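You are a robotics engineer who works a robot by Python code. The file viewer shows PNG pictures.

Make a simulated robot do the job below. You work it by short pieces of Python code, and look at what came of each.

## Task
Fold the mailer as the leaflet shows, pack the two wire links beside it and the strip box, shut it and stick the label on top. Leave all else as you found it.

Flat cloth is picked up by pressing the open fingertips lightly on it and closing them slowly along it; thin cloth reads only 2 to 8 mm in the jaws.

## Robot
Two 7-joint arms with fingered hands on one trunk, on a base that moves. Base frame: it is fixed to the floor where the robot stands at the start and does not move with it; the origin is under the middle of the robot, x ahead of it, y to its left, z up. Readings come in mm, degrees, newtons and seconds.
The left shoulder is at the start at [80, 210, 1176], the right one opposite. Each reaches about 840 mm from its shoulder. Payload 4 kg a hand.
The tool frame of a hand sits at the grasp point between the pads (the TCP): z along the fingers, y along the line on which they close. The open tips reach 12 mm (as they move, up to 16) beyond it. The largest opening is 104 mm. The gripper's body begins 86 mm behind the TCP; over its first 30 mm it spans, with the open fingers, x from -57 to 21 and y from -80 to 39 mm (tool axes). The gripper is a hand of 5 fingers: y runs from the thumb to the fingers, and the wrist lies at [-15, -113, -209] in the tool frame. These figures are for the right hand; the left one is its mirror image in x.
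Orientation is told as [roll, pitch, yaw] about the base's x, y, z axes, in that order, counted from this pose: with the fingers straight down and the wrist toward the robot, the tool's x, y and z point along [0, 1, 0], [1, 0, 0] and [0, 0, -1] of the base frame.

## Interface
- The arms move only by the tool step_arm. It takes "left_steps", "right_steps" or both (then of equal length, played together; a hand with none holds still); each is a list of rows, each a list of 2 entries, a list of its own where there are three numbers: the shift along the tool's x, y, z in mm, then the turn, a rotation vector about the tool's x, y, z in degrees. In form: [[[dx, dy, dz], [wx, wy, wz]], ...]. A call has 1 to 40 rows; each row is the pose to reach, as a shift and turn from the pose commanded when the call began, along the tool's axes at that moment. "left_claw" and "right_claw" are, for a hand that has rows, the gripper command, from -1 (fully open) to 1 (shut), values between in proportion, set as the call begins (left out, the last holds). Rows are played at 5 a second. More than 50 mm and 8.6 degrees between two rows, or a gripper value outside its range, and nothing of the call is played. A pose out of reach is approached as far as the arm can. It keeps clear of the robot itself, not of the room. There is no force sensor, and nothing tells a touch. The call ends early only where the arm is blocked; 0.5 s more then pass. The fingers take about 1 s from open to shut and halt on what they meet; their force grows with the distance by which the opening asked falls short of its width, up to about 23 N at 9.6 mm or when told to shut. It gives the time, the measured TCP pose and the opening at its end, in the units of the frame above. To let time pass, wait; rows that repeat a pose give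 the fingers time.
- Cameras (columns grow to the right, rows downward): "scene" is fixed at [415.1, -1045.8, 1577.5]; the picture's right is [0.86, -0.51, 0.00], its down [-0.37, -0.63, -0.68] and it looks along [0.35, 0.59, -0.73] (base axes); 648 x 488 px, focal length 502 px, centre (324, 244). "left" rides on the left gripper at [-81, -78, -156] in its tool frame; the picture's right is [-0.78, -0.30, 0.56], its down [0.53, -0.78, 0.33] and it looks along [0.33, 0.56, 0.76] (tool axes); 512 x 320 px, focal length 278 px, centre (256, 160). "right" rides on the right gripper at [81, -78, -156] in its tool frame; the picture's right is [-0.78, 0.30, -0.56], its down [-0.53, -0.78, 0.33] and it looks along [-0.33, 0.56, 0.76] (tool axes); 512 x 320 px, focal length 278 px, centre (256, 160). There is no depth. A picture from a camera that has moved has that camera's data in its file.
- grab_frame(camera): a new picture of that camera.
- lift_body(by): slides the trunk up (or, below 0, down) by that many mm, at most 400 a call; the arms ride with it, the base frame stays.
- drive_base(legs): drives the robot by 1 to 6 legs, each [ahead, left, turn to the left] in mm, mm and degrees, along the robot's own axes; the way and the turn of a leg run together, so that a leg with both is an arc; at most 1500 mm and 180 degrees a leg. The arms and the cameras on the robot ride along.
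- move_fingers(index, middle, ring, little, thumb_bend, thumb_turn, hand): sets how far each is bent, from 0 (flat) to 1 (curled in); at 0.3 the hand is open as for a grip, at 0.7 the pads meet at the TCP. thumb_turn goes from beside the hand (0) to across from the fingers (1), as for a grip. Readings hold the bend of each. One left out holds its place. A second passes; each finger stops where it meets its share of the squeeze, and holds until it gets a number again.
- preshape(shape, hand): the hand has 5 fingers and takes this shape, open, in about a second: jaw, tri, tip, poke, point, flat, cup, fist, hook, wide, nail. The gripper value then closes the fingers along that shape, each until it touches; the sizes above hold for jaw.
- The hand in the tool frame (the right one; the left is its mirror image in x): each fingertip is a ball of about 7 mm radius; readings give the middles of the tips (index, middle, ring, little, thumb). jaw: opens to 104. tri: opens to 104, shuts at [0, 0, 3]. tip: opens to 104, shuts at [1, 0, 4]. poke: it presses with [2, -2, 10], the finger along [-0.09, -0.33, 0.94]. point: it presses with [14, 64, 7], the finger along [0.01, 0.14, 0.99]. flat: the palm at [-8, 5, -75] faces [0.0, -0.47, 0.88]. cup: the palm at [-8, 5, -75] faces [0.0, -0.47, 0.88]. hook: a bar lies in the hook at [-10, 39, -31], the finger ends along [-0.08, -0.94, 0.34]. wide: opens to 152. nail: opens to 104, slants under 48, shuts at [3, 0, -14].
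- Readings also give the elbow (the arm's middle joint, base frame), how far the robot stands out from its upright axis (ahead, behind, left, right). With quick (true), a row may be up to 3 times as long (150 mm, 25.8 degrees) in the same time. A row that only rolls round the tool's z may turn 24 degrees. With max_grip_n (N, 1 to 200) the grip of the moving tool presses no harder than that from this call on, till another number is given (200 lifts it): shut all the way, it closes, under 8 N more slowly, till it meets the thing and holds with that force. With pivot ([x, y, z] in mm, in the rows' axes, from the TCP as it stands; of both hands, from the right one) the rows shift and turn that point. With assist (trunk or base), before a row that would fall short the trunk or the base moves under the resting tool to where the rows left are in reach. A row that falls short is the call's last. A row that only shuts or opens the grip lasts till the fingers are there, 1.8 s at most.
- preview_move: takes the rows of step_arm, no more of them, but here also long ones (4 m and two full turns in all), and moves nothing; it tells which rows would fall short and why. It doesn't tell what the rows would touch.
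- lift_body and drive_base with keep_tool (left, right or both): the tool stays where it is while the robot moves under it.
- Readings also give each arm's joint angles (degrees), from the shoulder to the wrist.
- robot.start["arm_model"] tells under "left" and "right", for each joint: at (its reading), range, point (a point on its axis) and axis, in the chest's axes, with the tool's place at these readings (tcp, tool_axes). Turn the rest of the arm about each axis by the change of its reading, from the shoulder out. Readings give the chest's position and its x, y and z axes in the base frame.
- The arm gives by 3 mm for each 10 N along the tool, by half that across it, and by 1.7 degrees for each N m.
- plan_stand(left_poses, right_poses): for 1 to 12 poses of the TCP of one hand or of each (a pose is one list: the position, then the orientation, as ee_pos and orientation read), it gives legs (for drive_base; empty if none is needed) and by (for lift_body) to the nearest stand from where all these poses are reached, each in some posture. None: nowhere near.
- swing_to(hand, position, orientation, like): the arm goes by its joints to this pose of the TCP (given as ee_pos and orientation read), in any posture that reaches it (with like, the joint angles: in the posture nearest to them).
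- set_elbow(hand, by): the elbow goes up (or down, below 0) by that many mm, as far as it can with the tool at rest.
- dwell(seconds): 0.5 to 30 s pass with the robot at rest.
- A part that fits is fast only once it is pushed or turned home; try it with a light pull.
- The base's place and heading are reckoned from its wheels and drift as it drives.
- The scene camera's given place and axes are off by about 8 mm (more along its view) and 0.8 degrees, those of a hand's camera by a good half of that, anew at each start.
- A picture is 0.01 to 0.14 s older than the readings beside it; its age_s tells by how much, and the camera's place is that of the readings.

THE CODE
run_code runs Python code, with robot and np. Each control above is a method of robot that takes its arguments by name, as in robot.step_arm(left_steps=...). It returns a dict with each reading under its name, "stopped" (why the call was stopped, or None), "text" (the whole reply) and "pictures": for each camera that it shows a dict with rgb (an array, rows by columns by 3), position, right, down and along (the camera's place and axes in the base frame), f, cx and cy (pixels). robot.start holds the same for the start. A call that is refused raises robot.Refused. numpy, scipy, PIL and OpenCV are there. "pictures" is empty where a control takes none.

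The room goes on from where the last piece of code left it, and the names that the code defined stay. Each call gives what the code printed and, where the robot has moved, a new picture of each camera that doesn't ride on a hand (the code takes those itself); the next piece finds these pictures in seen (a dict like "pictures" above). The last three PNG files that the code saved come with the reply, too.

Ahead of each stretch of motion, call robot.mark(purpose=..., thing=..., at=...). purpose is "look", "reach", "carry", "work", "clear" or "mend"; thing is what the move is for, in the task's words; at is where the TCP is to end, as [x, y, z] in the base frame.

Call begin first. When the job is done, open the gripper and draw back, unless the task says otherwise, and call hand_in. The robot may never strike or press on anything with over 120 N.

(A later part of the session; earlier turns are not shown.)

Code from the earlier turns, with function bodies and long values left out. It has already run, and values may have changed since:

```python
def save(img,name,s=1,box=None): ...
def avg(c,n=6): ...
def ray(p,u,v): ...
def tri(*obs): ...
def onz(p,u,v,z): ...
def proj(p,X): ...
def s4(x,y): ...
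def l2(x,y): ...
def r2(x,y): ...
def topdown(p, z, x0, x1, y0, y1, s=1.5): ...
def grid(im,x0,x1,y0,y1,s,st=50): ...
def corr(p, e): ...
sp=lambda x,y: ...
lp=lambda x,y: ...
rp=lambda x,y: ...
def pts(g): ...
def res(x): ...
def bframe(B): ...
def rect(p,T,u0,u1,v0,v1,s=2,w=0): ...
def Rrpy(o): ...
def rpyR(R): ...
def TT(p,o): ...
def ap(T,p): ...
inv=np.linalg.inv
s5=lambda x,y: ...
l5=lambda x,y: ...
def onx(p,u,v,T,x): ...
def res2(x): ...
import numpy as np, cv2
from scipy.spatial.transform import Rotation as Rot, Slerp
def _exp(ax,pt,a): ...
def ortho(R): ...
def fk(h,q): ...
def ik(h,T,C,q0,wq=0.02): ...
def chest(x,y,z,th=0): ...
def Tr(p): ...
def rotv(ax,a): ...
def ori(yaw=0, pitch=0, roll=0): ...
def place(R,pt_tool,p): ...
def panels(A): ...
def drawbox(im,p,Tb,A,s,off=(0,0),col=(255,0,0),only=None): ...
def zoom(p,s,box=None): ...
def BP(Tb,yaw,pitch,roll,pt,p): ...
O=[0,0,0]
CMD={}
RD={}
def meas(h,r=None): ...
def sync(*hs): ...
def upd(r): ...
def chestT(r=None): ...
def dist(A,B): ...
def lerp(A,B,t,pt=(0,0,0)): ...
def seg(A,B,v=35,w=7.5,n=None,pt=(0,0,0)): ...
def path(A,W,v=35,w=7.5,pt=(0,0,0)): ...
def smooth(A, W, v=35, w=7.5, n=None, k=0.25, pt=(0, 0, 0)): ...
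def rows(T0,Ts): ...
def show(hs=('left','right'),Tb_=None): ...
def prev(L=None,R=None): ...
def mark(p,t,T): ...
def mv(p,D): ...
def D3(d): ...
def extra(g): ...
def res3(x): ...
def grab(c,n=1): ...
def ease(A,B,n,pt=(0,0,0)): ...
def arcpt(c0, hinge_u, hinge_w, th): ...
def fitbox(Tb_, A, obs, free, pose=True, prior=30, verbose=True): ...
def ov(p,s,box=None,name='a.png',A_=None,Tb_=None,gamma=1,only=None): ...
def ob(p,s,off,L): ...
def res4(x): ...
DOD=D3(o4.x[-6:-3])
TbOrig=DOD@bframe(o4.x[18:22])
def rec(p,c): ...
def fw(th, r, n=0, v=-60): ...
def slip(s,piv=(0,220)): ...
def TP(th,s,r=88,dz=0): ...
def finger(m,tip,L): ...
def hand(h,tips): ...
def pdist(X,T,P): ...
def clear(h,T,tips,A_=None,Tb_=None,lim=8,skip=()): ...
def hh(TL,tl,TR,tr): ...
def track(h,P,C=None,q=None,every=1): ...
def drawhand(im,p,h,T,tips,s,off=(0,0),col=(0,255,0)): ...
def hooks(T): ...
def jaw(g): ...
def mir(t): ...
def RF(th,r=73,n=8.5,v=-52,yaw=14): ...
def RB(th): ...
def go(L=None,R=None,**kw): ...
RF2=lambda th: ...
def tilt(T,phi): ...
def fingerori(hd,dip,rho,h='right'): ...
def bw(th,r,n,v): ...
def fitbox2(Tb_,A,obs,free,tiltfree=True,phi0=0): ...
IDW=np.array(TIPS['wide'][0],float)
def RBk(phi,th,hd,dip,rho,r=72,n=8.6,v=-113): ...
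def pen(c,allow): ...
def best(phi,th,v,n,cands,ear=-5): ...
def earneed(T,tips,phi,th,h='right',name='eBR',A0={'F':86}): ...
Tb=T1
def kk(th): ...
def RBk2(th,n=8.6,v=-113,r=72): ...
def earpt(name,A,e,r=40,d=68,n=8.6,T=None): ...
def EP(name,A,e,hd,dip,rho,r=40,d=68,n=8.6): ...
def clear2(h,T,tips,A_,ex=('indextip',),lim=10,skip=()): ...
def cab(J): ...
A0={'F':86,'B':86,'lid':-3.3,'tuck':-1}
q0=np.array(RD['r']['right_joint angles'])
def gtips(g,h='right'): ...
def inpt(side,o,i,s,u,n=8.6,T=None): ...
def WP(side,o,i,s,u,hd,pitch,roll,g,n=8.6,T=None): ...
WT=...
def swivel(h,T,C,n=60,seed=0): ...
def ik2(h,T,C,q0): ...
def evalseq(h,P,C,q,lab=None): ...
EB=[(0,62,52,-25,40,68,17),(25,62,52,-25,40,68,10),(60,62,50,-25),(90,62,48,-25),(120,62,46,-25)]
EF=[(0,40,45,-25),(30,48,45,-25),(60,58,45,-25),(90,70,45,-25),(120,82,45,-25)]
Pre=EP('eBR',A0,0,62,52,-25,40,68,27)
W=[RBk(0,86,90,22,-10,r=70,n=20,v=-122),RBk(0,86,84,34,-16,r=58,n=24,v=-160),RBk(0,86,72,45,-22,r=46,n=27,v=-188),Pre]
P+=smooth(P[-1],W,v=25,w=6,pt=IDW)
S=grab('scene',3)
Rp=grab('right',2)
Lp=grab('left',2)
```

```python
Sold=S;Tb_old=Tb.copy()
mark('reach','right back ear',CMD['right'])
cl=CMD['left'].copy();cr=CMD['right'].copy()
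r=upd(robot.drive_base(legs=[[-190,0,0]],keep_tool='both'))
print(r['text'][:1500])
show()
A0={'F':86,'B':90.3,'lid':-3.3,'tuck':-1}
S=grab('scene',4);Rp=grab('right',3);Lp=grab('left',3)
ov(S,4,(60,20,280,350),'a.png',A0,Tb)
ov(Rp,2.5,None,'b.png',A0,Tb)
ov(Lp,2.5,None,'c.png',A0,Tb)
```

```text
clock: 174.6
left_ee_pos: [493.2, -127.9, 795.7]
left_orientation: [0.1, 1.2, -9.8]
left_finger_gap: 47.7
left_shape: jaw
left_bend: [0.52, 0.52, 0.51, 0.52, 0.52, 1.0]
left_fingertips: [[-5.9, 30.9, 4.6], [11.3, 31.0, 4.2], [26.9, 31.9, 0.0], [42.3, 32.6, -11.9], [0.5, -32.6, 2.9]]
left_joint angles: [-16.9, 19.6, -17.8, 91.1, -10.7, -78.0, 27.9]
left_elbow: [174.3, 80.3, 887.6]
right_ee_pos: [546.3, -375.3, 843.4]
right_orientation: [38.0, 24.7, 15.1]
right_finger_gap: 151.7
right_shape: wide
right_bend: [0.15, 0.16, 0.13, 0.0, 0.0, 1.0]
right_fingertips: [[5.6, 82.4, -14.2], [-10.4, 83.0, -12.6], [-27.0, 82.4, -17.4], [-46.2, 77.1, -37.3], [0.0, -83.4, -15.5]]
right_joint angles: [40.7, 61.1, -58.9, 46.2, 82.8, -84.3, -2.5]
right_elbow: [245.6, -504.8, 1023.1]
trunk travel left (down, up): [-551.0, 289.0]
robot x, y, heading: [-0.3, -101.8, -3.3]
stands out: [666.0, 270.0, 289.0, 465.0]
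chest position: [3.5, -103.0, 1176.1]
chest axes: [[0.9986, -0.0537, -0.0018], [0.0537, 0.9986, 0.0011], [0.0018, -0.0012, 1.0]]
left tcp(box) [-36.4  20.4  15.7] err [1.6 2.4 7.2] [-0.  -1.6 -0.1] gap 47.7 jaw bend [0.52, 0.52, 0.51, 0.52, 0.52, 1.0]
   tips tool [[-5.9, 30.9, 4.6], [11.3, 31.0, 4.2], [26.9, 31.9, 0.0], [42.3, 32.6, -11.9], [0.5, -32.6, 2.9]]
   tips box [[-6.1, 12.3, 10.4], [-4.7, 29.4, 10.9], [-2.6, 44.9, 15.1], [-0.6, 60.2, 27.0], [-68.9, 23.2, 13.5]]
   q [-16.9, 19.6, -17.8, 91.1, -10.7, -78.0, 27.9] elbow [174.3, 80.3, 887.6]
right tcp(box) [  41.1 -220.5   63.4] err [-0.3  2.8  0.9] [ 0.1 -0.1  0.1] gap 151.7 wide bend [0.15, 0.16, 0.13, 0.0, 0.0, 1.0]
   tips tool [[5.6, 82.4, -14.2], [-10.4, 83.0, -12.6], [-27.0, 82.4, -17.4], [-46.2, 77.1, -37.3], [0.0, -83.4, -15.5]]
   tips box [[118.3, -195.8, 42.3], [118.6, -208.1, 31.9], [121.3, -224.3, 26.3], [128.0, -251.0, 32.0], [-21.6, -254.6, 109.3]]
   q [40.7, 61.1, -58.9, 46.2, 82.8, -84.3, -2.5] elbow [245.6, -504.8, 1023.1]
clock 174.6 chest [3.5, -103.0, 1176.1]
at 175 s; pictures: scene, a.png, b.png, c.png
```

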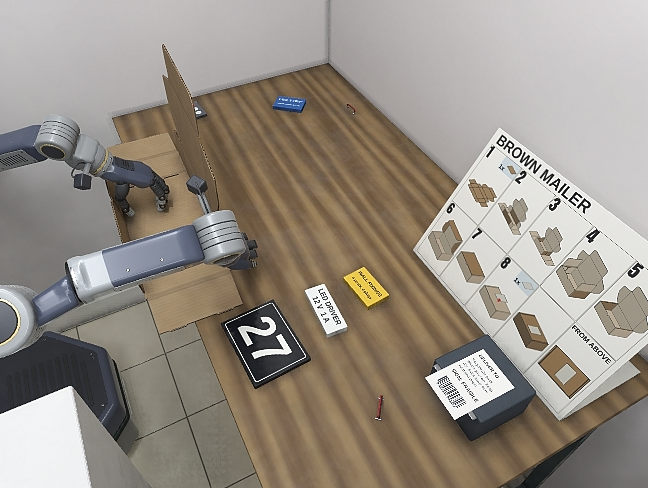

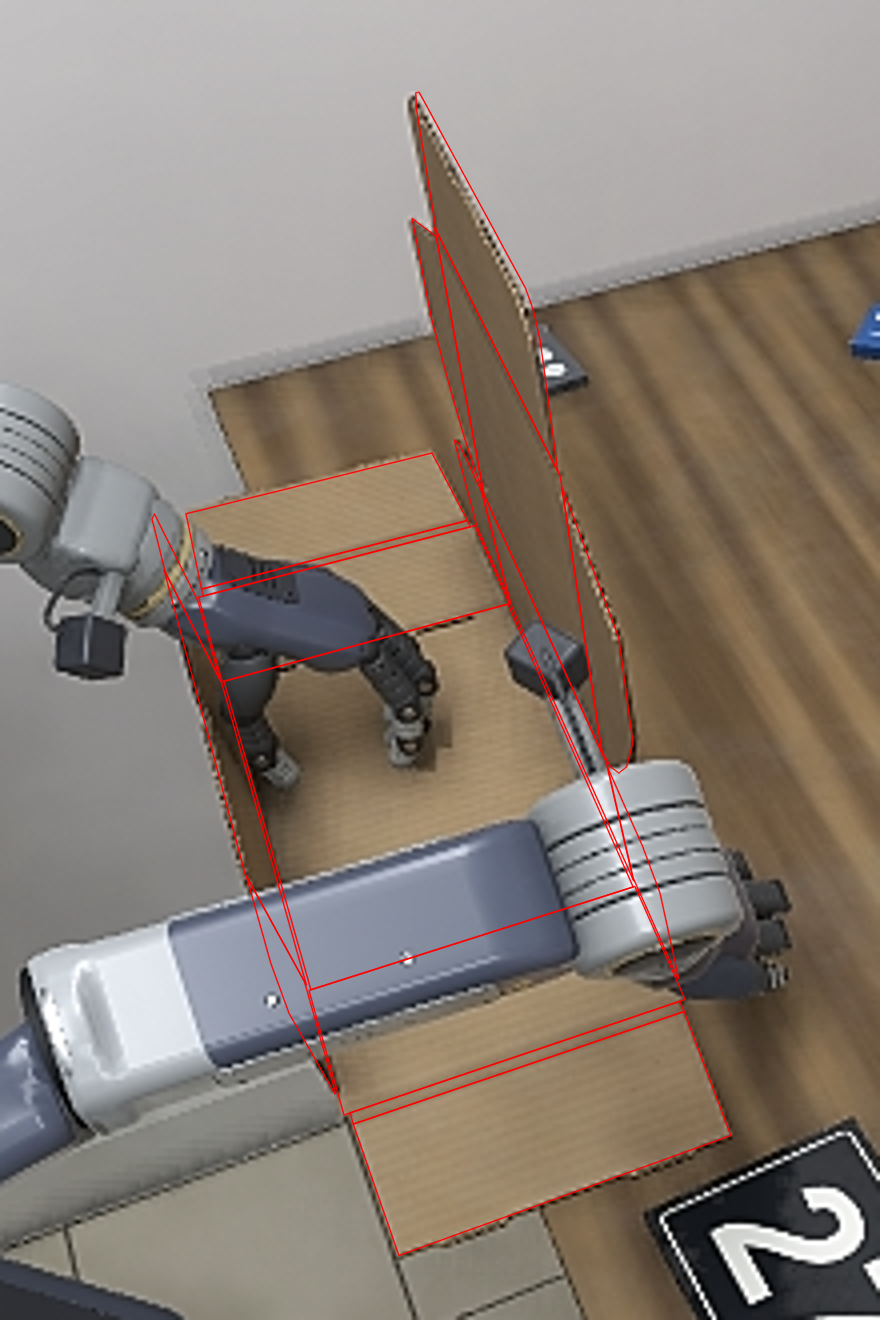

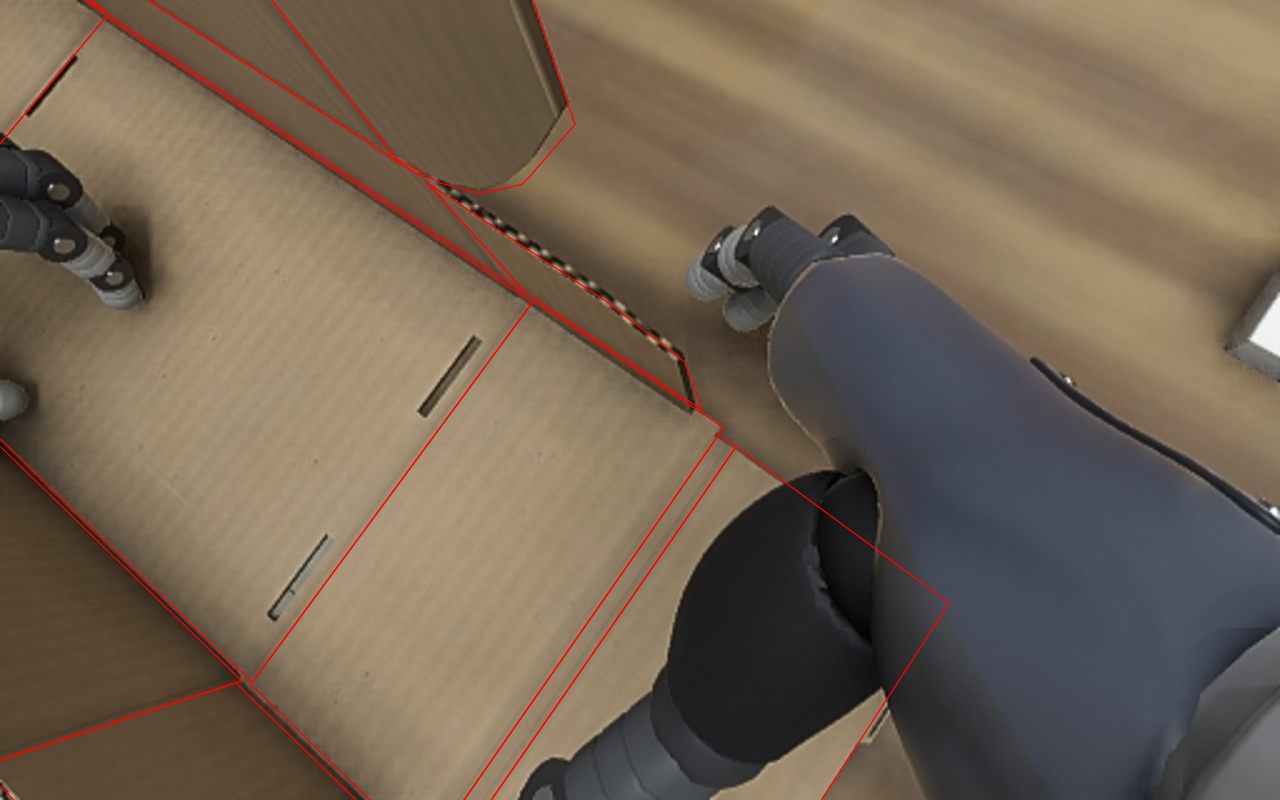

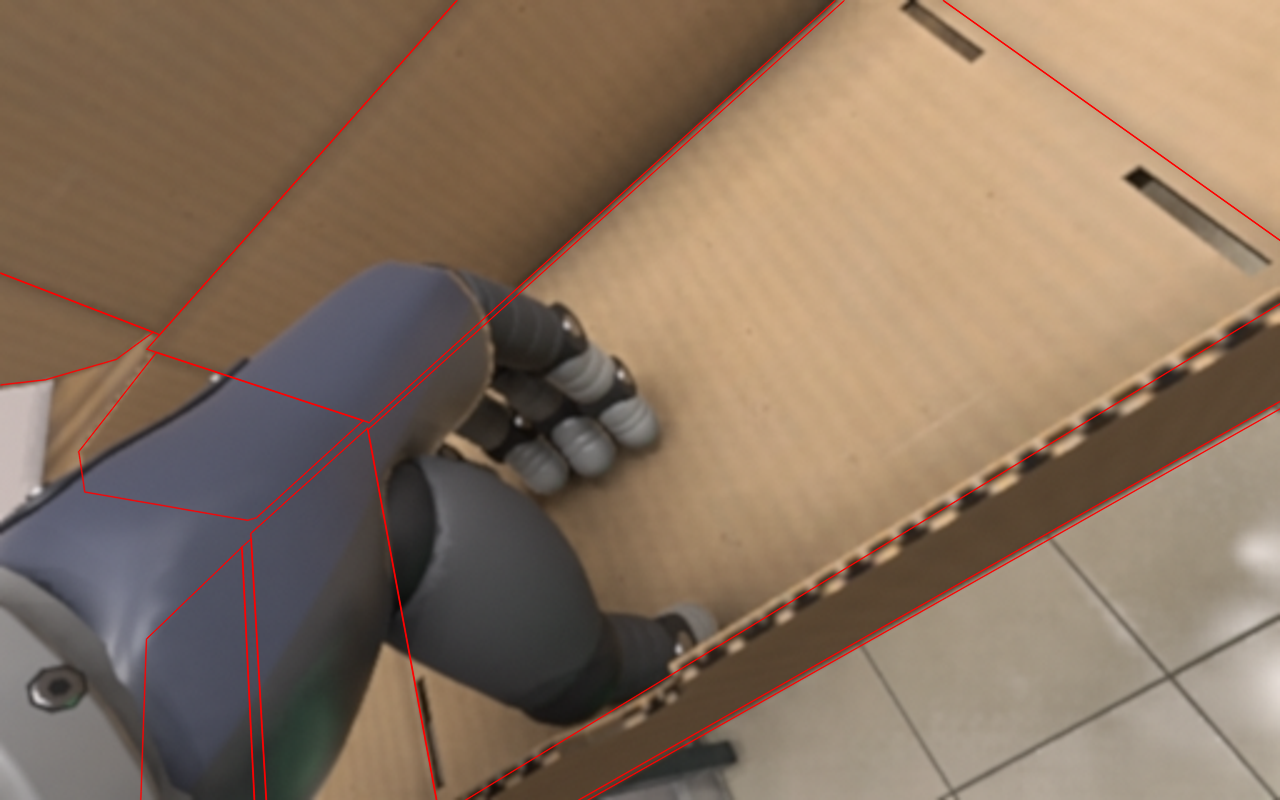

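```python
import re,ast
def cmdpose(h):
    # recover the commanded pose from previews of a few far shifts
    tips=np.array(RD['r'][h+'_fingertips']);X=[];Y=[]
    for d in([0,0,0],[0,0,-60.3],[50.4,0,-20.6],[0,-50.2,-30.7],[-40.5,30.3,-45.2],[20.7,40.6,-80.1]):
        t=robot.preview_move(**{h+'_steps':[[d,[0,0,0]]]})['text']
        m=re.search(r'\(base frame\): (\[\[.*?\]\])',t)
        if m and 'every row' in t: Y+=ast.literal_eval(m.group(1));X+=(tips+d).tolist()
    X=np.array(X);Y=np.array(Y);R,_=Rot.align_vectors(Y-Y.mean(0),X-X.mean(0));T=place(R.as_matrix(),X.mean(0),Y.mean(0));return T,np.abs(ap(T,X)-Y).max()
for h in('left','right'):
    T,e=cmdpose(h);print(h,e,'vs CMD',(Tb[:3,:3].T@(T[:3,3]-CMD[h][:3,3])).round(1),np.degrees(Rot.from_matrix(T[:3,:3]@CMD[h][:3,:3].T).as_rotvec()).round(1),'vs meas',(Tb[:3,:3].T@(T[:3,3]-meas(h)[:3,3])).round(1))
print(DOD.round(3))
```

```text
left 0.8283672478366384 vs CMD [0.8 2.2 7.3] [-0.5 -1.5  0.1] vs meas [-0.9 -0.2  0.1]
right 1.077187391957068 vs CMD [-0.9  2.8  1.2] [-0.1 -0.2  0. ] vs meas [-0.6 -0.   0.3]
[[ 1.   -0.    0.    0.7 ]
 [ 0.    1.    0.    0.69]
 [ 0.    0.    1.    0.  ]
 [ 0.    0.    0.    1.  ]]
at 175 s; pictures: scene
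```

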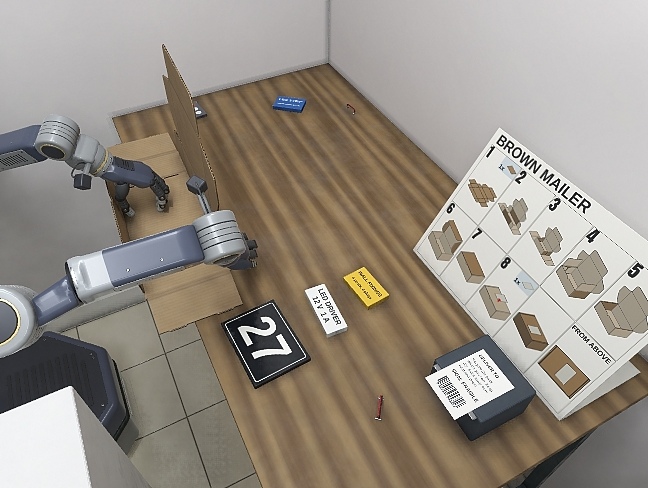

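```python
def drift(du,dv,dth=0):
    global Tb,TbOrig,DOD
    D=Tb@chest(du,dv,0,dth)@inv(Tb);Tb=D@Tb;TbOrig=D@TbOrig;DOD=D@DOD
drift(0.5,2.2)
for h in('left','right'): CMD[h]=cmdpose(h)[0]
def tabf(tab,e):
    tab=np.array(tab,float);return [e]+[float(np.interp(e,tab[:,0],tab[:,j])) for j in range(1,tab.shape[1])]
EB=[(0,62,52,-25,40,68,17),(25,62,52,-25,40,68,10),(45,62,51,-25,40,68,8.6),(90,62,48,-25,40,68,8.6),(135,62,46,-25,40,68,8.6)]
LH3=BP(Tb,-4,-2.8,0,O,[-37.5,18,8.5])
es=[0,10,24,40,56,72,87,100,110,115,116]
P=[EP('eBR',A0,*tabf(EB,e)) for e in es]
print([clear2('right',T,'wide',dict(A0,eBR=e),lim=4) for T,e in zip(P,es)])
mark('work','right back ear (fold in)',P[-1])
go([lerp(CMD['left'],LH3,0.6),LH3],P)
Re=grab('right',2);Le=grab('left',2)
P2=[EP('eBR',A0,*tabf(EB,e)) for e in (108,97,86,76,68,64)]
go(None,P2)
show()
Rp=grab('right',2);Lp=grab('left',2)
ov(Re,2.5,None,'a.png',dict(A0,eBR=116),Tb)
ov(Rp,2.5,None,'b.png',dict(A0,eBR=85),Tb)
ov(Lp,2.5,None,'c.png',dict(A0,eBR=85),Tb)
```

```text
[{'eBR': ('index', 1.4)}, {'eBR': ('index', 2.0)}, {'eBR': ('index', 1.6)}, {}, {}, {}, {}, {}, {}, {}, {}]
left tcp(box) [-34.6  18.7  14.6] err [2.9 0.7 6.1] [-0.2 -1.6 -0.1] gap 48.3 jaw bend [0.5, 0.51, 0.51, 0.52, 0.52, 1.0]
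   tips tool [[-6.4, 32.0, 3.9], [11.0, 31.0, 4.0], [26.9, 31.9, 0.0], [42.3, 32.6, -11.9], [0.5, -32.6, 2.9]]
   tips box [[-3.2, 10.0, 10.0], [-3.0, 27.4, 9.9], [-0.9, 43.2, 13.9], [1.2, 58.6, 25.7], [-67.1, 21.5, 12.4]]
   q [-16.8, 20.3, -17.6, 90.3, -10.2, -77.8, 27.8] elbow [173.9, 80.8, 885.6]
right tcp(box) [ -45.8 -193.2   61.7] err [ 0.5  0.4 -0.2] [ 0.2 -0.1 -0. ] gap 151.7 wide bend [0.14, 0.16, 0.13, 0.0, 0.0, 1.0]
   tips tool [[5.7, 81.9, -15.2], [-10.4, 83.0, -12.6], [-27.0, 82.4, -17.4], [-46.2, 77.1, -37.3], [0.0, -83.4, -15.5]]
   tips box [[32.0, -168.4, 44.0], [32.4, -179.8, 32.2], [35.1, -195.7, 26.1], [41.7, -222.6, 31.0], [-109.4, -228.8, 105.1]]
   q [56.4, 47.8, -63.8, 75.2, 77.1, -86.3, 8.1] elbow [162.7, -508.8, 967.5]
clock 178.8 chest [2.4, -103.0, 1176.8]
at 179 s; pictures: scene, a.png, b.png, c.png
```

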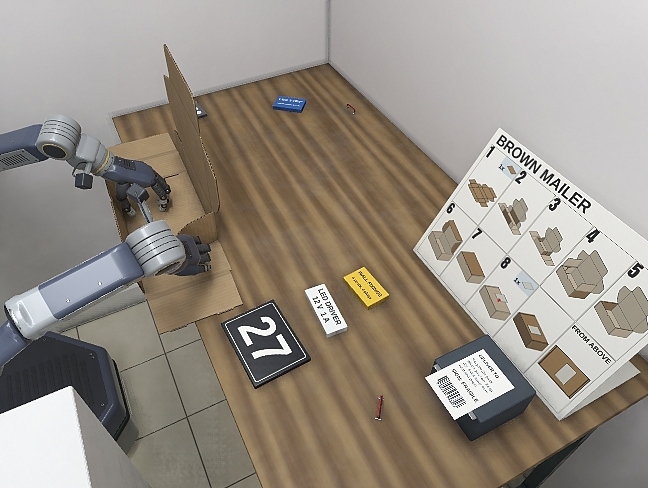

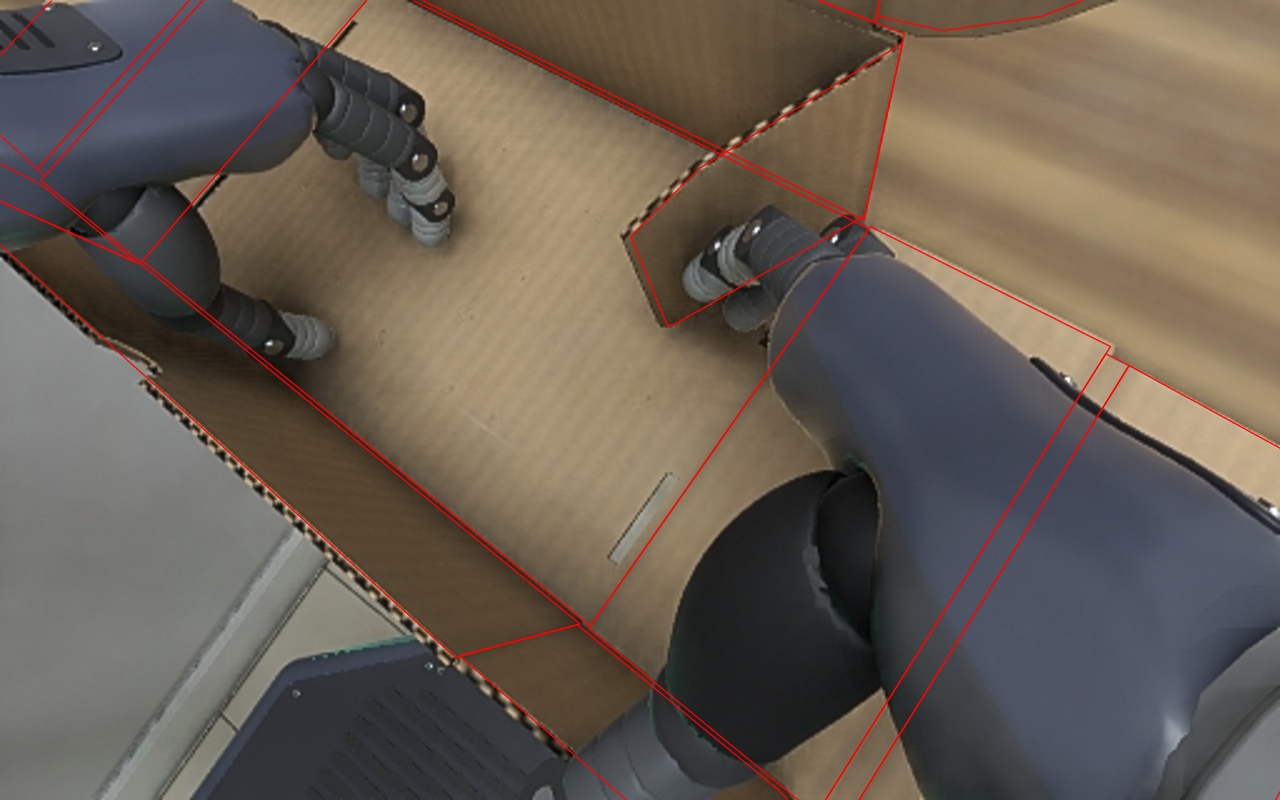

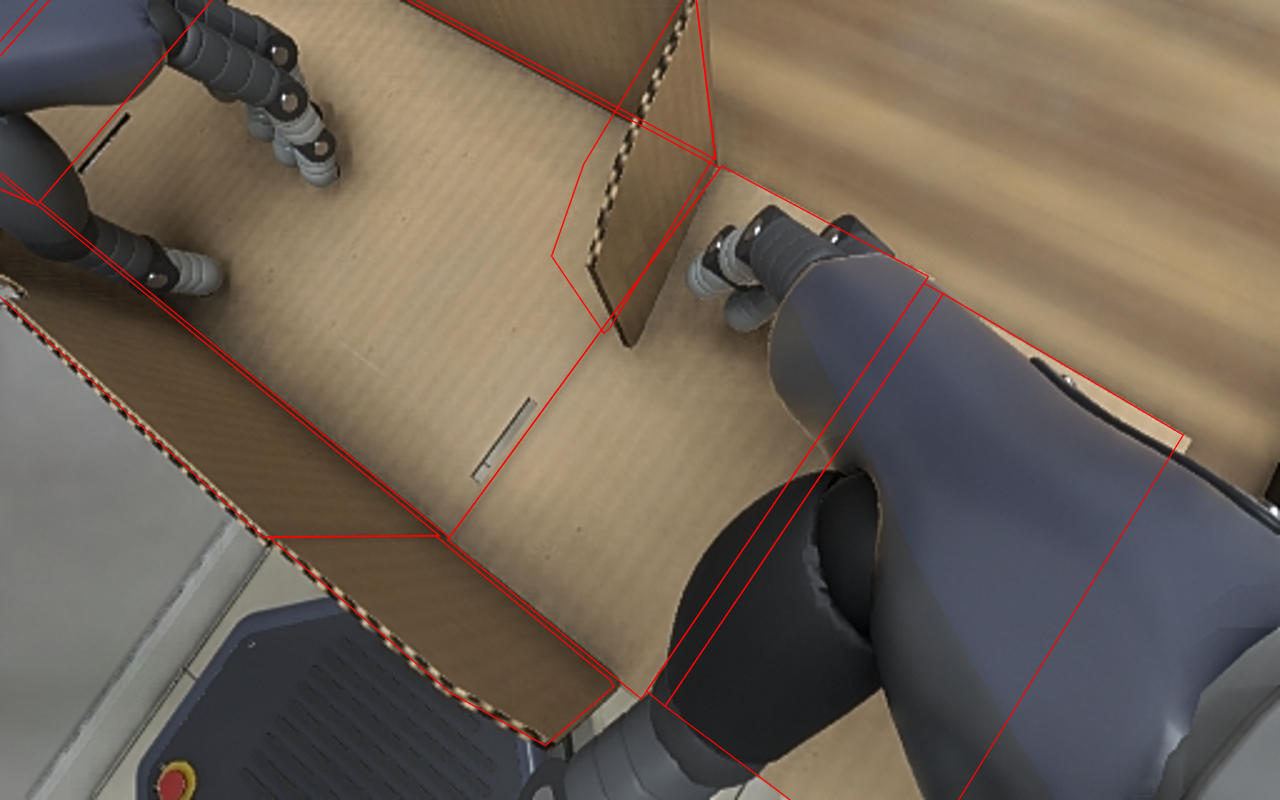

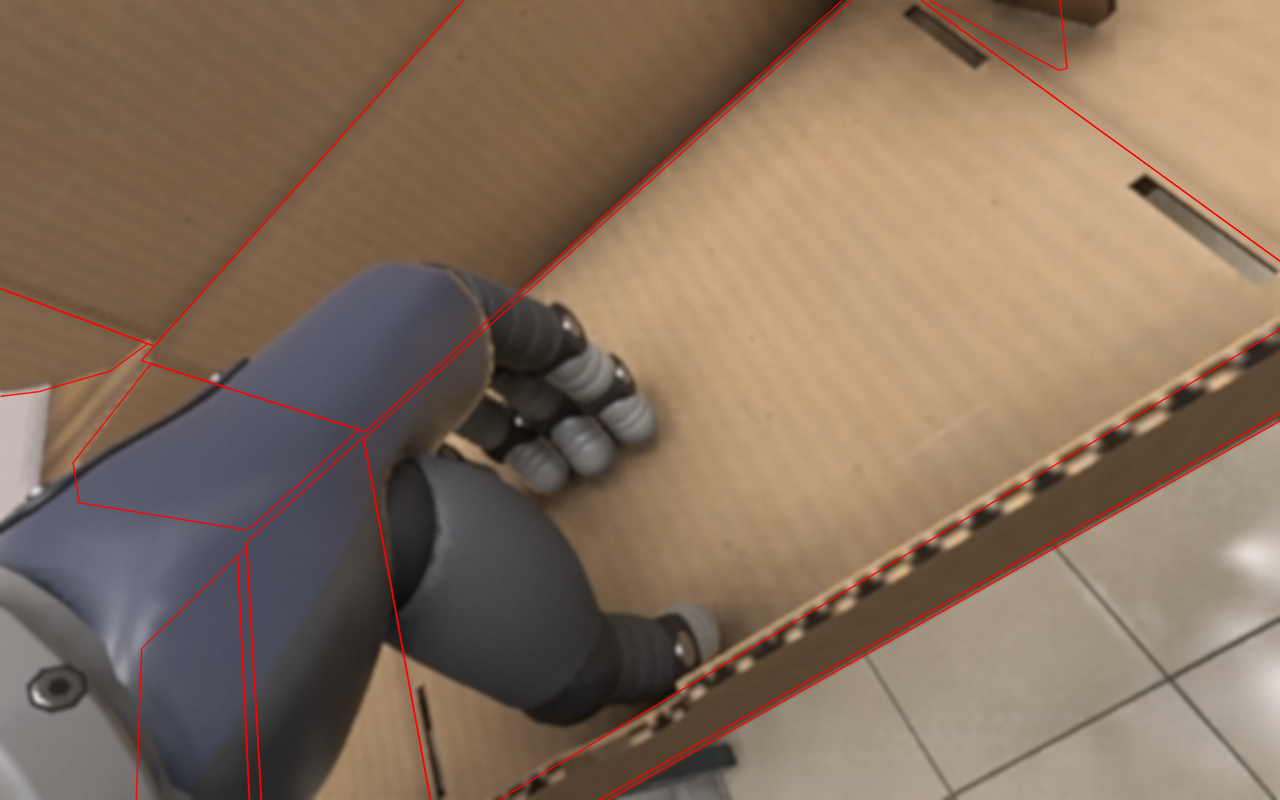

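```python
obs=ob(Rp,2.5,(0,0),[('eBR',(157,-212),592,266),('eBR',(90.5,-211),631,346)])
_,Af=fitbox(Tb,dict(A0,eBR=76),obs,['eBR','B'],pose=False)
obs=ob(Re,2.5,(0,0),[('eBR',(157,-212),626,238),('eBR',(90.5,-211),665,326)])
_,Af=fitbox(Tb,dict(A0,eBR=116),obs,['eBR','B'],pose=False)
EB=[(0,62,52,-25,40,68,17),(25,62,52,-25,40,68,10),(45,62,51,-25,40,68,8.6),(90,62,48,-25,40,68,8.6),(135,58,46,-25,40,68,8.6)]
EF=[(0,40,45,-25,40,68,8.6),(30,48,45,-25,40,68,8.6),(60,58,45,-25,40,68,8.6),(90,70,47,-20,40,68,8.6),(130,82,47,-12,40,66,8.6)]
A2=dict(A0,eBR=87)
for e in (110,128): print(e,clear2('right',EP('eBR',A0,*tabf(EB,e)),'wide',dict(A0,eBR=e)))
for e in (0,30,60,90,110,128): print(e,clear2('right',EP('eFR',A2,*tabf(EF,e)),'wide',dict(A2,eFR=e)))
def IP(p,hd,dip,rho,h='right'):
    if h=='right': return place(Tb[:3,:3]@fingerori(hd,dip,rho),IDW,ap(Tb,p))
    M=np.diag([1,-1,1.]);return place(Tb[:3,:3]@M@fingerori(hd,dip,rho)@np.diag([-1,1,1.]),np.array(IDW)*[-1,1,1],ap(Tb,M@np.array(p,float)))
P=[EP('eBR',A0,*tabf(EB,e)) for e in (116,103,92,82,74)]
W=[IP([-5,-195,45],58,48,-25),IP([-65,-245,48],48,46,-25),IP([-118,-238,46],40,45,-25),EP('eFR',A2,0,40,45,-25,40,68,20)]
P+=smooth(P[-1],W,v=36,w=7,pt=IDW)
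for T in P[4:]: print(ap(inv(Tb)@T,IDW).round(0),clear2('right',T,'wide',A2,ex=(),lim=15))
q=evalseq('right',P[4::2],chestT(),np.array(RD['r']['right_joint angles']))
prev(None,P+[EP('eFR',A2,*tabf(EF,e)) for e in (0,30,60,90,110,128)])
```

```text
shift [0. 0. 0.] {'eBR': 75.6, 'B': 89.3} res [-0.4 -0.   1.3 -1. ]
shift [0. 0. 0.] {'eBR': 116.3, 'B': 91.4} res [ 0.1  0.1  1.4 -1. ]
110 {}
128 {}
0 {'eFR': ('middletip', 4.8)}
30 {'eFR': ('middletip', 8.8)}
60 {}
90 {}
110 {}
128 {'eFR': ('middletip', 9.7)}
[  25. -157.   42.] {'oR': ('ringtip', 14.1)}
[   2. -185.   44.] {}
[ -24. -211.   46.] {}
[ -53. -233.   47.] {}
[ -86. -242.   47.] {}
[-113. -231.   45.] {}
[-111. -198.   41.] {'eFR': ('indextip', 11.4)}
   0 e 0 [  34.   33.  -22.   77.   51. -103.    0.] elb [ 181. -411.  915.] wr [ 453. -480. 1024.] room 116
   1 e 0 [  59.   27.  -38.   89.   57. -103.    3.] elb [ 115. -428.  902.] wr [ 374. -521. 1022.] room 74
   2 e 0 [  95.   18.  -62.  104.   59. -103.    5.] elb [  40. -398.  889.] wr [ 279. -529. 1017.] room 61
   3 e 0 [ -23.   -6.   58.  115.   48. -103.    4.] elb [  22. -315.  880.] wr [ 244. -471. 1009.] room 106
right every row is in reach
right fingertips at the last pose, as now bent (base frame): [[487.0, -243.0, 828.0], [487.0, -254.0, 816.0], [490.0, -269.0, 807.0], [498.0, -295.0, 809.0], [358.0, -320.0, 900.0]]
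at 179 s; pictures: scene
```

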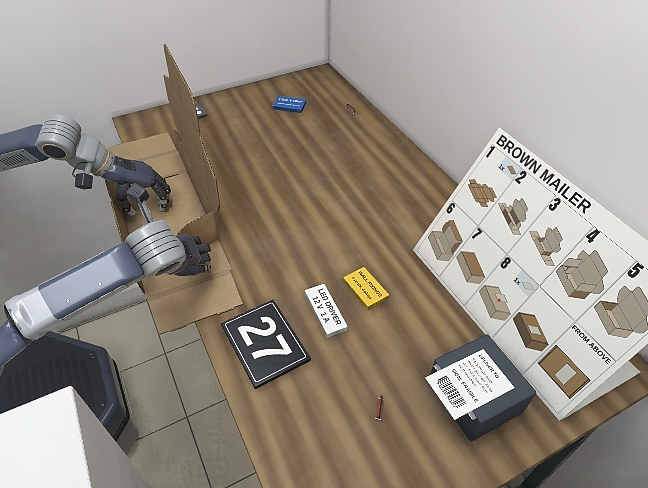

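```python
def evalmin(h,P,C,q,every=1):
    for i,T in enumerate(P):
        q,er,J=ik(h,T,C,q);wl=443-ap(inv(TbOrig),J[[3,5]])[:,1]-[58,42]
        if i%every==0 or i==len(P)-1: print('  ',i,'e',round(er),q.round(0),'elb',J[3].round(0),'wr',J[5].round(0),'room',cab(J) if h=='right' else round(wl.min()))
    return q
qn=np.array(RD['r']['right_joint angles'])
print('check on last move');evalmin('right',[EP('eBR',A0,*tabf(EB,e)) for e in (0,24,56,87,116,97,76,64)],chestT(),np.array([40.7,61.1,-58.9,46.2,82.8,-84.3,-2.5]),7)
PP=[EP('eBR',A0,*tabf(EB,e)) for e in (80,96,112,128)]+P+[EP('eFR',A2,*tabf(EF,e)) for e in (0,15,30,45,60,75,90,110,128)]
q=evalmin('right',PP,chestT(),qn,2)
```

```text
check on last move
   0 e 0 [ 43.  60. -60.  49.  82. -85.  -1.] elb [ 234. -510. 1018.] wr [ 534. -520. 1034.] room 60
   7 e 0 [ 56.  48. -64.  75.  77. -86.   8.] elb [ 164. -512.  970.] wr [ 459. -489. 1026.] room 39
   0 e 0 [ 57.  46. -65.  78.  76. -85.  10.] elb [ 158. -505.  961.] wr [ 450. -474. 1022.] room 44
   2 e 0 [ 55.  42. -66.  82.  73. -81.  15.] elb [ 156. -492.  950.] wr [ 444. -438. 1017.] room 57
   4 e 0 [ 55.  42. -66.  82.  73. -81.  16.] elb [ 157. -491.  949.] wr [ 445. -434. 1016.] room 58
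   6 e 0 [ 57.  44. -65.  80.  75. -84.  11.] elb [ 156. -501.  956.] wr [ 447. -462. 1020.] room 49
   8 e 0 [ 57.  46. -64.  77.  76. -86.   9.] elb [ 159. -508.  964.] wr [ 453. -480. 1024.] room 42
   10 e 0 [ 75.  38. -67.  89.  73. -90.   9.] elb [  87. -496.  937.] wr [ 374. -521. 1022.] room 51
   12 e 0 [  97.   20.  -66.  104.   60. -102.    5.] elb [  35. -404.  892.] wr [ 279. -529. 1017.] room 61
   14 e 0 [  90.   -5.  -49.  115.   40. -110.   -3.] elb [  56. -275.  879.] wr [ 244. -471. 1009.] room 106
   16 e 0 [  85.    7.  -54.  108.   49. -105.    4.] elb [  54. -343.  878.] wr [ 283. -484. 1011.] room 95
   18 e 0 [ 73.  22. -54.  98.  60. -99.   6.] elb [  77. -416.  894.] wr [ 342. -495. 1013.] room 89
   20 e 0 [ 61.  32. -53.  87.  67. -98.   6.] elb [ 119. -456.  916.] wr [ 401. -486. 1017.] room 87
   22 e 0 [ 51.  38. -53.  80.  72. -99.   7.] elb [ 158. -467.  933.] wr [ 446. -457. 1019.] room 82
   23 e 0 [  48.   39.  -53.   79.   73. -100.    8.] elb [ 169. -465.  936.] wr [ 457. -442. 1017.] room 84
at 179 s; pictures: none, as the robot has not moved
```

```python
P1=[EP('eBR',A0,*tabf(EB,e)) for e in (80,97,112,123,127,127)]
mark('work','right back ear (fold in)',P1[-1])
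go(None,P1)
mark('reach','right front ear',P[-1])
go(None,P)
show(('right',))
Rp=grab('right',2);Lp=grab('left',2);S=grab('scene',3)
ov(S,4,(60,20,280,350),'a.png',A2,Tb)
ov(Rp,2.5,None,'b.png',A2,Tb)
ov(Lp,2.5,None,'c.png',A2,Tb)
```

```text
right tcp(box) [-193.8 -195.4   57.9] err [-1.3 -1.   2.2] [-0.1  0.1 -0. ] gap 151.6 wide bend [0.14, 0.16, 0.13, 0.0, 0.0, 1.0]
   tips tool [[6.6, 81.9, -14.8], [-10.4, 83.0, -12.6], [-27.0, 82.4, -17.4], [-46.2, 77.1, -37.3], [0.0, -83.4, -15.5]]
   tips box [[-111.4, -199.9, 44.9], [-114.7, -210.9, 32.1], [-117.7, -226.4, 25.1], [-121.9, -254.0, 28.3], [-268.4, -206.6, 96.6]]
   q [100.6, -6.6, -57.8, 115.7, 38.4, -112.0, -4.3] elbow [63.8, -268.1, 882.2]
clock 183.1 chest [1.4, -103.0, 1176.6]
at 183 s; pictures: scene, a.png, b.png, c.png
```

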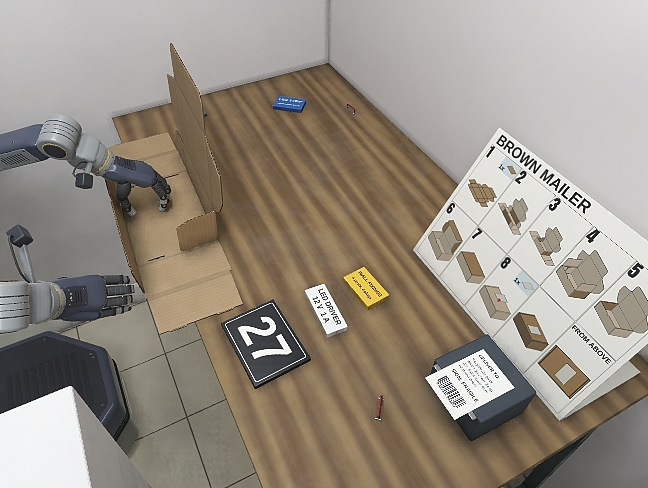

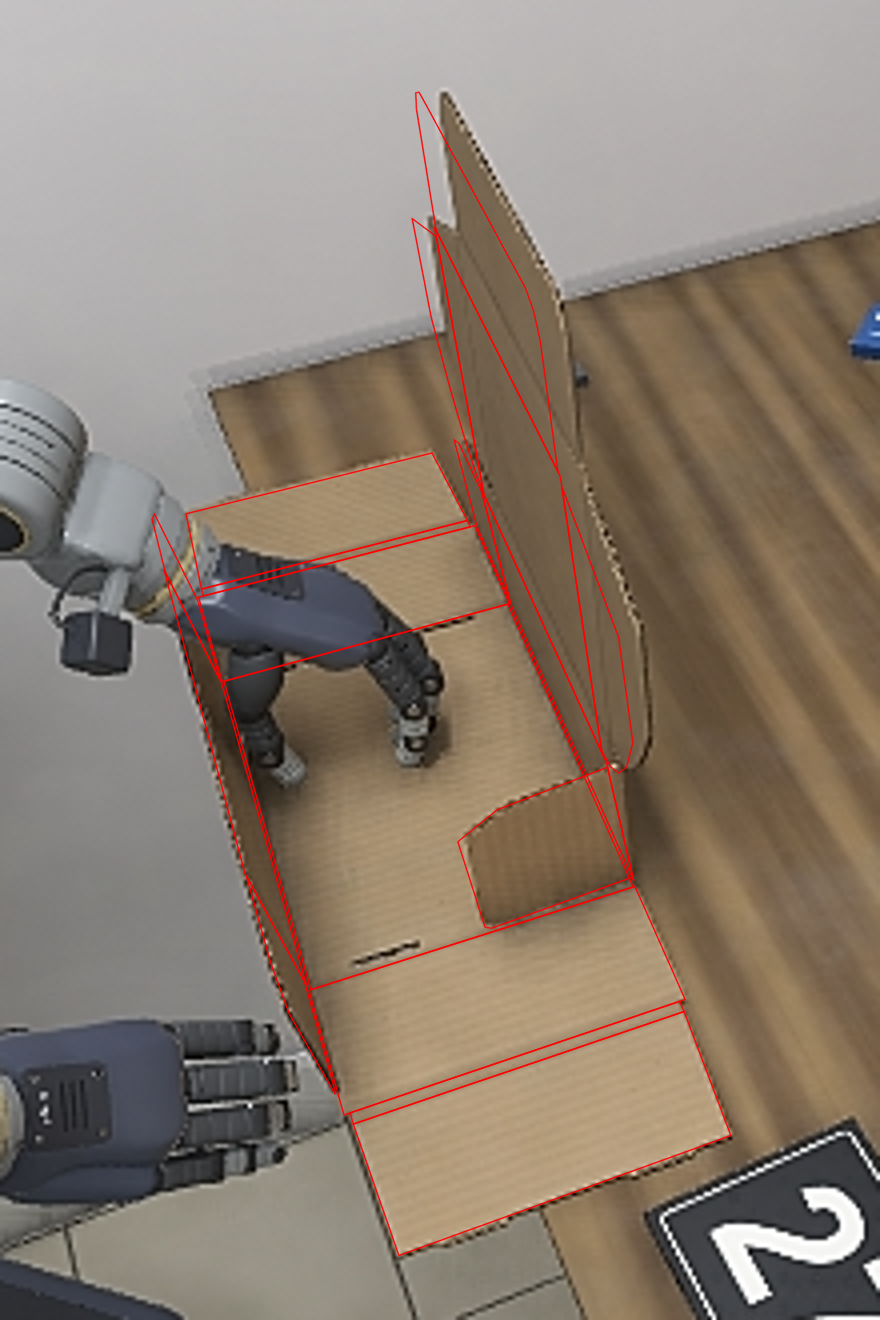

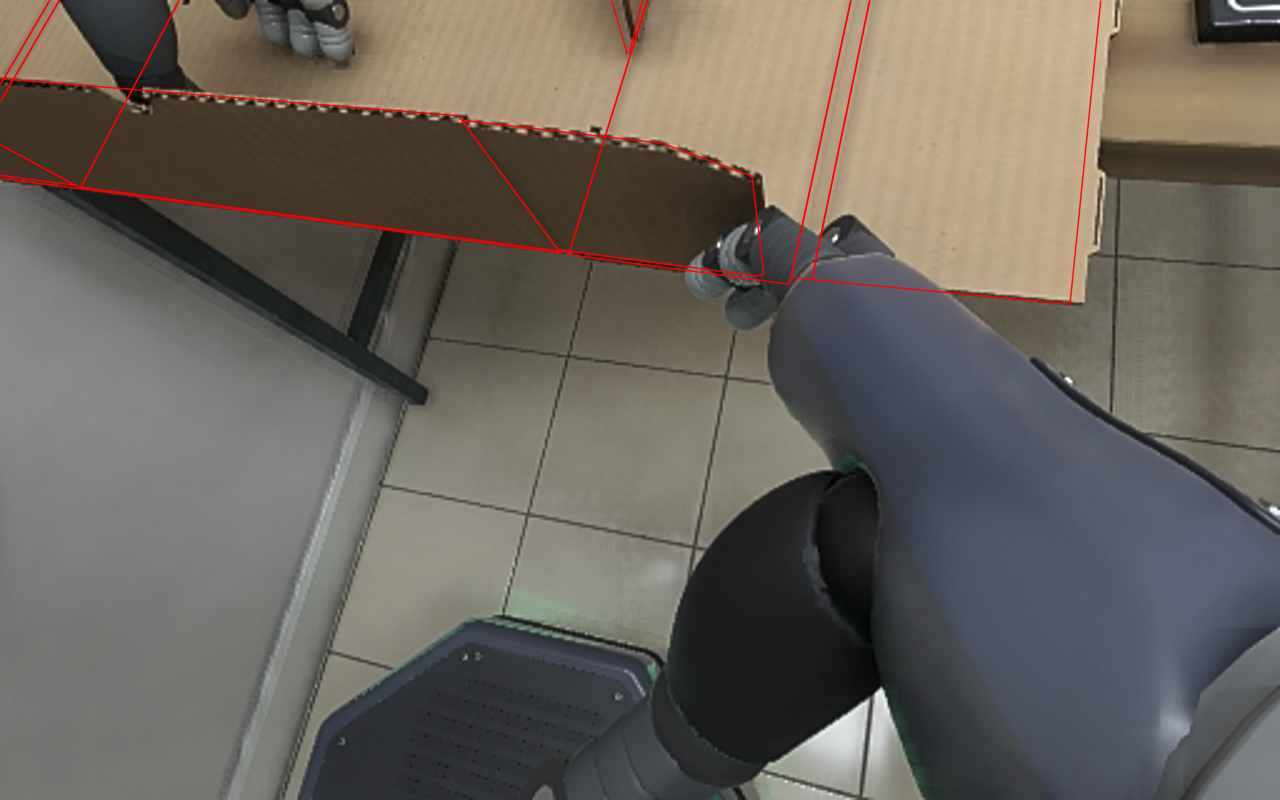

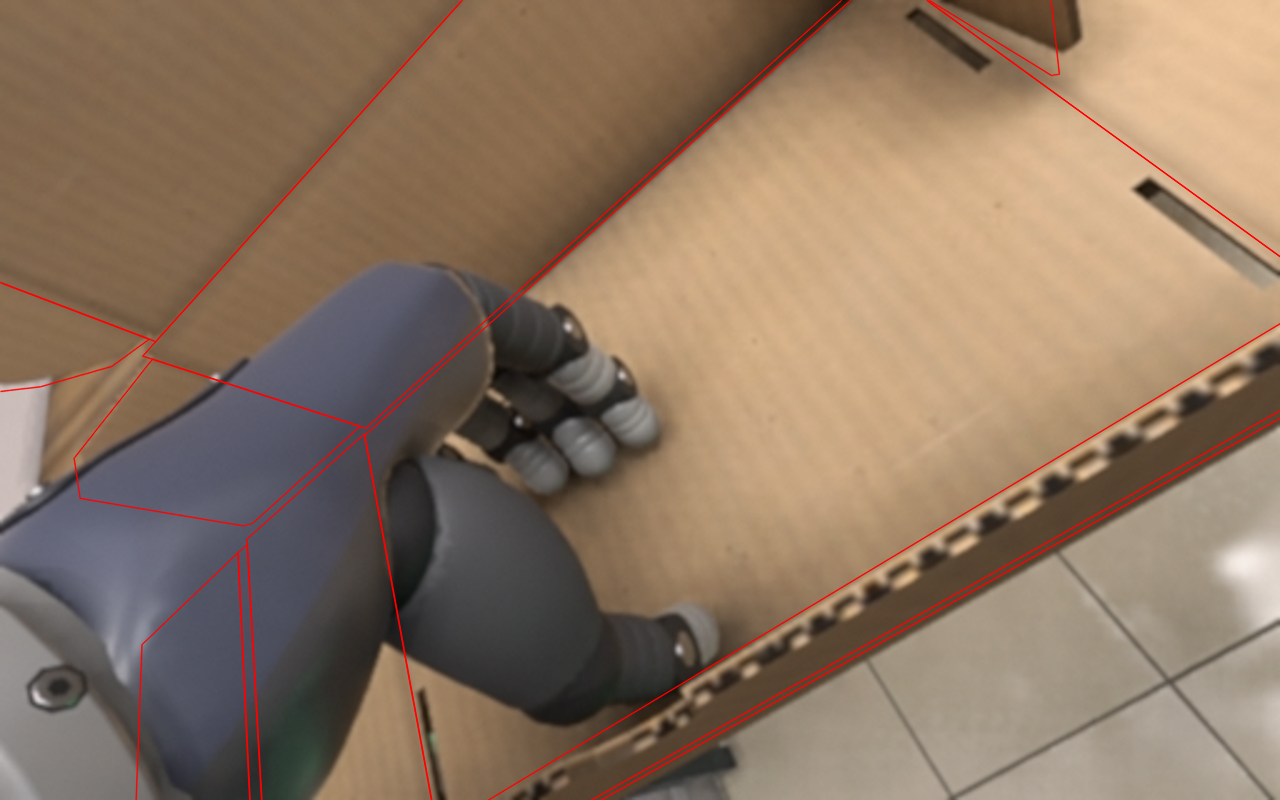

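```python
A2=dict(A0,B=88,F=85.5,eBR=85.5)
es=[0,12,27,43,59,75,90,104,116,124,126,126]
P=[EP('eFR',A2,*tabf(EF,e)) for e in es]
mark('work','right front ear (fold in)',P[-1])
go(None,P)
Re=grab('right',2)
P2=[EP('eFR',A2,*tabf(EF,e)) for e in (116,103,92,82,73)]
go(None,P2)
show(('right',))
Rp=grab('right',2);Lp=grab('left',2)
ov(Re,2.5,None,'a.png',dict(A2,eFR=126),Tb)
ov(Rp,2.5,None,'b.png',dict(A2,eFR=85),Tb)
ov(Lp,2.5,None,'c.png',dict(A2,eFR=85),Tb)
```

```text
right tcp(box) [-104.6 -184.5   64.6] err [1.  0.4 0.2] [0.3 0.2 0.2] gap 151.3 wide bend [0.14, 0.16, 0.13, 0.0, 0.0, 1.0]
   tips tool [[6.0, 82.2, -13.7], [-10.4, 83.0, -12.6], [-27.0, 82.4, -17.4], [-46.2, 77.1, -37.3], [0.0, -83.4, -15.5]]
   tips box [[-27.3, -157.6, 48.0], [-26.4, -169.2, 36.4], [-23.6, -184.6, 29.1], [-17.1, -211.9, 32.0], [-168.4, -223.0, 105.2]]
   q [64.5, 33.6, -58.1, 88.2, 69.6, -95.5, 7.0] elbow [109.9, -469.1, 921.4]
clock 187.8 chest [2.0, -101.7, 1176.3]
at 188 s; pictures: scene, a.png, b.png, c.png
```

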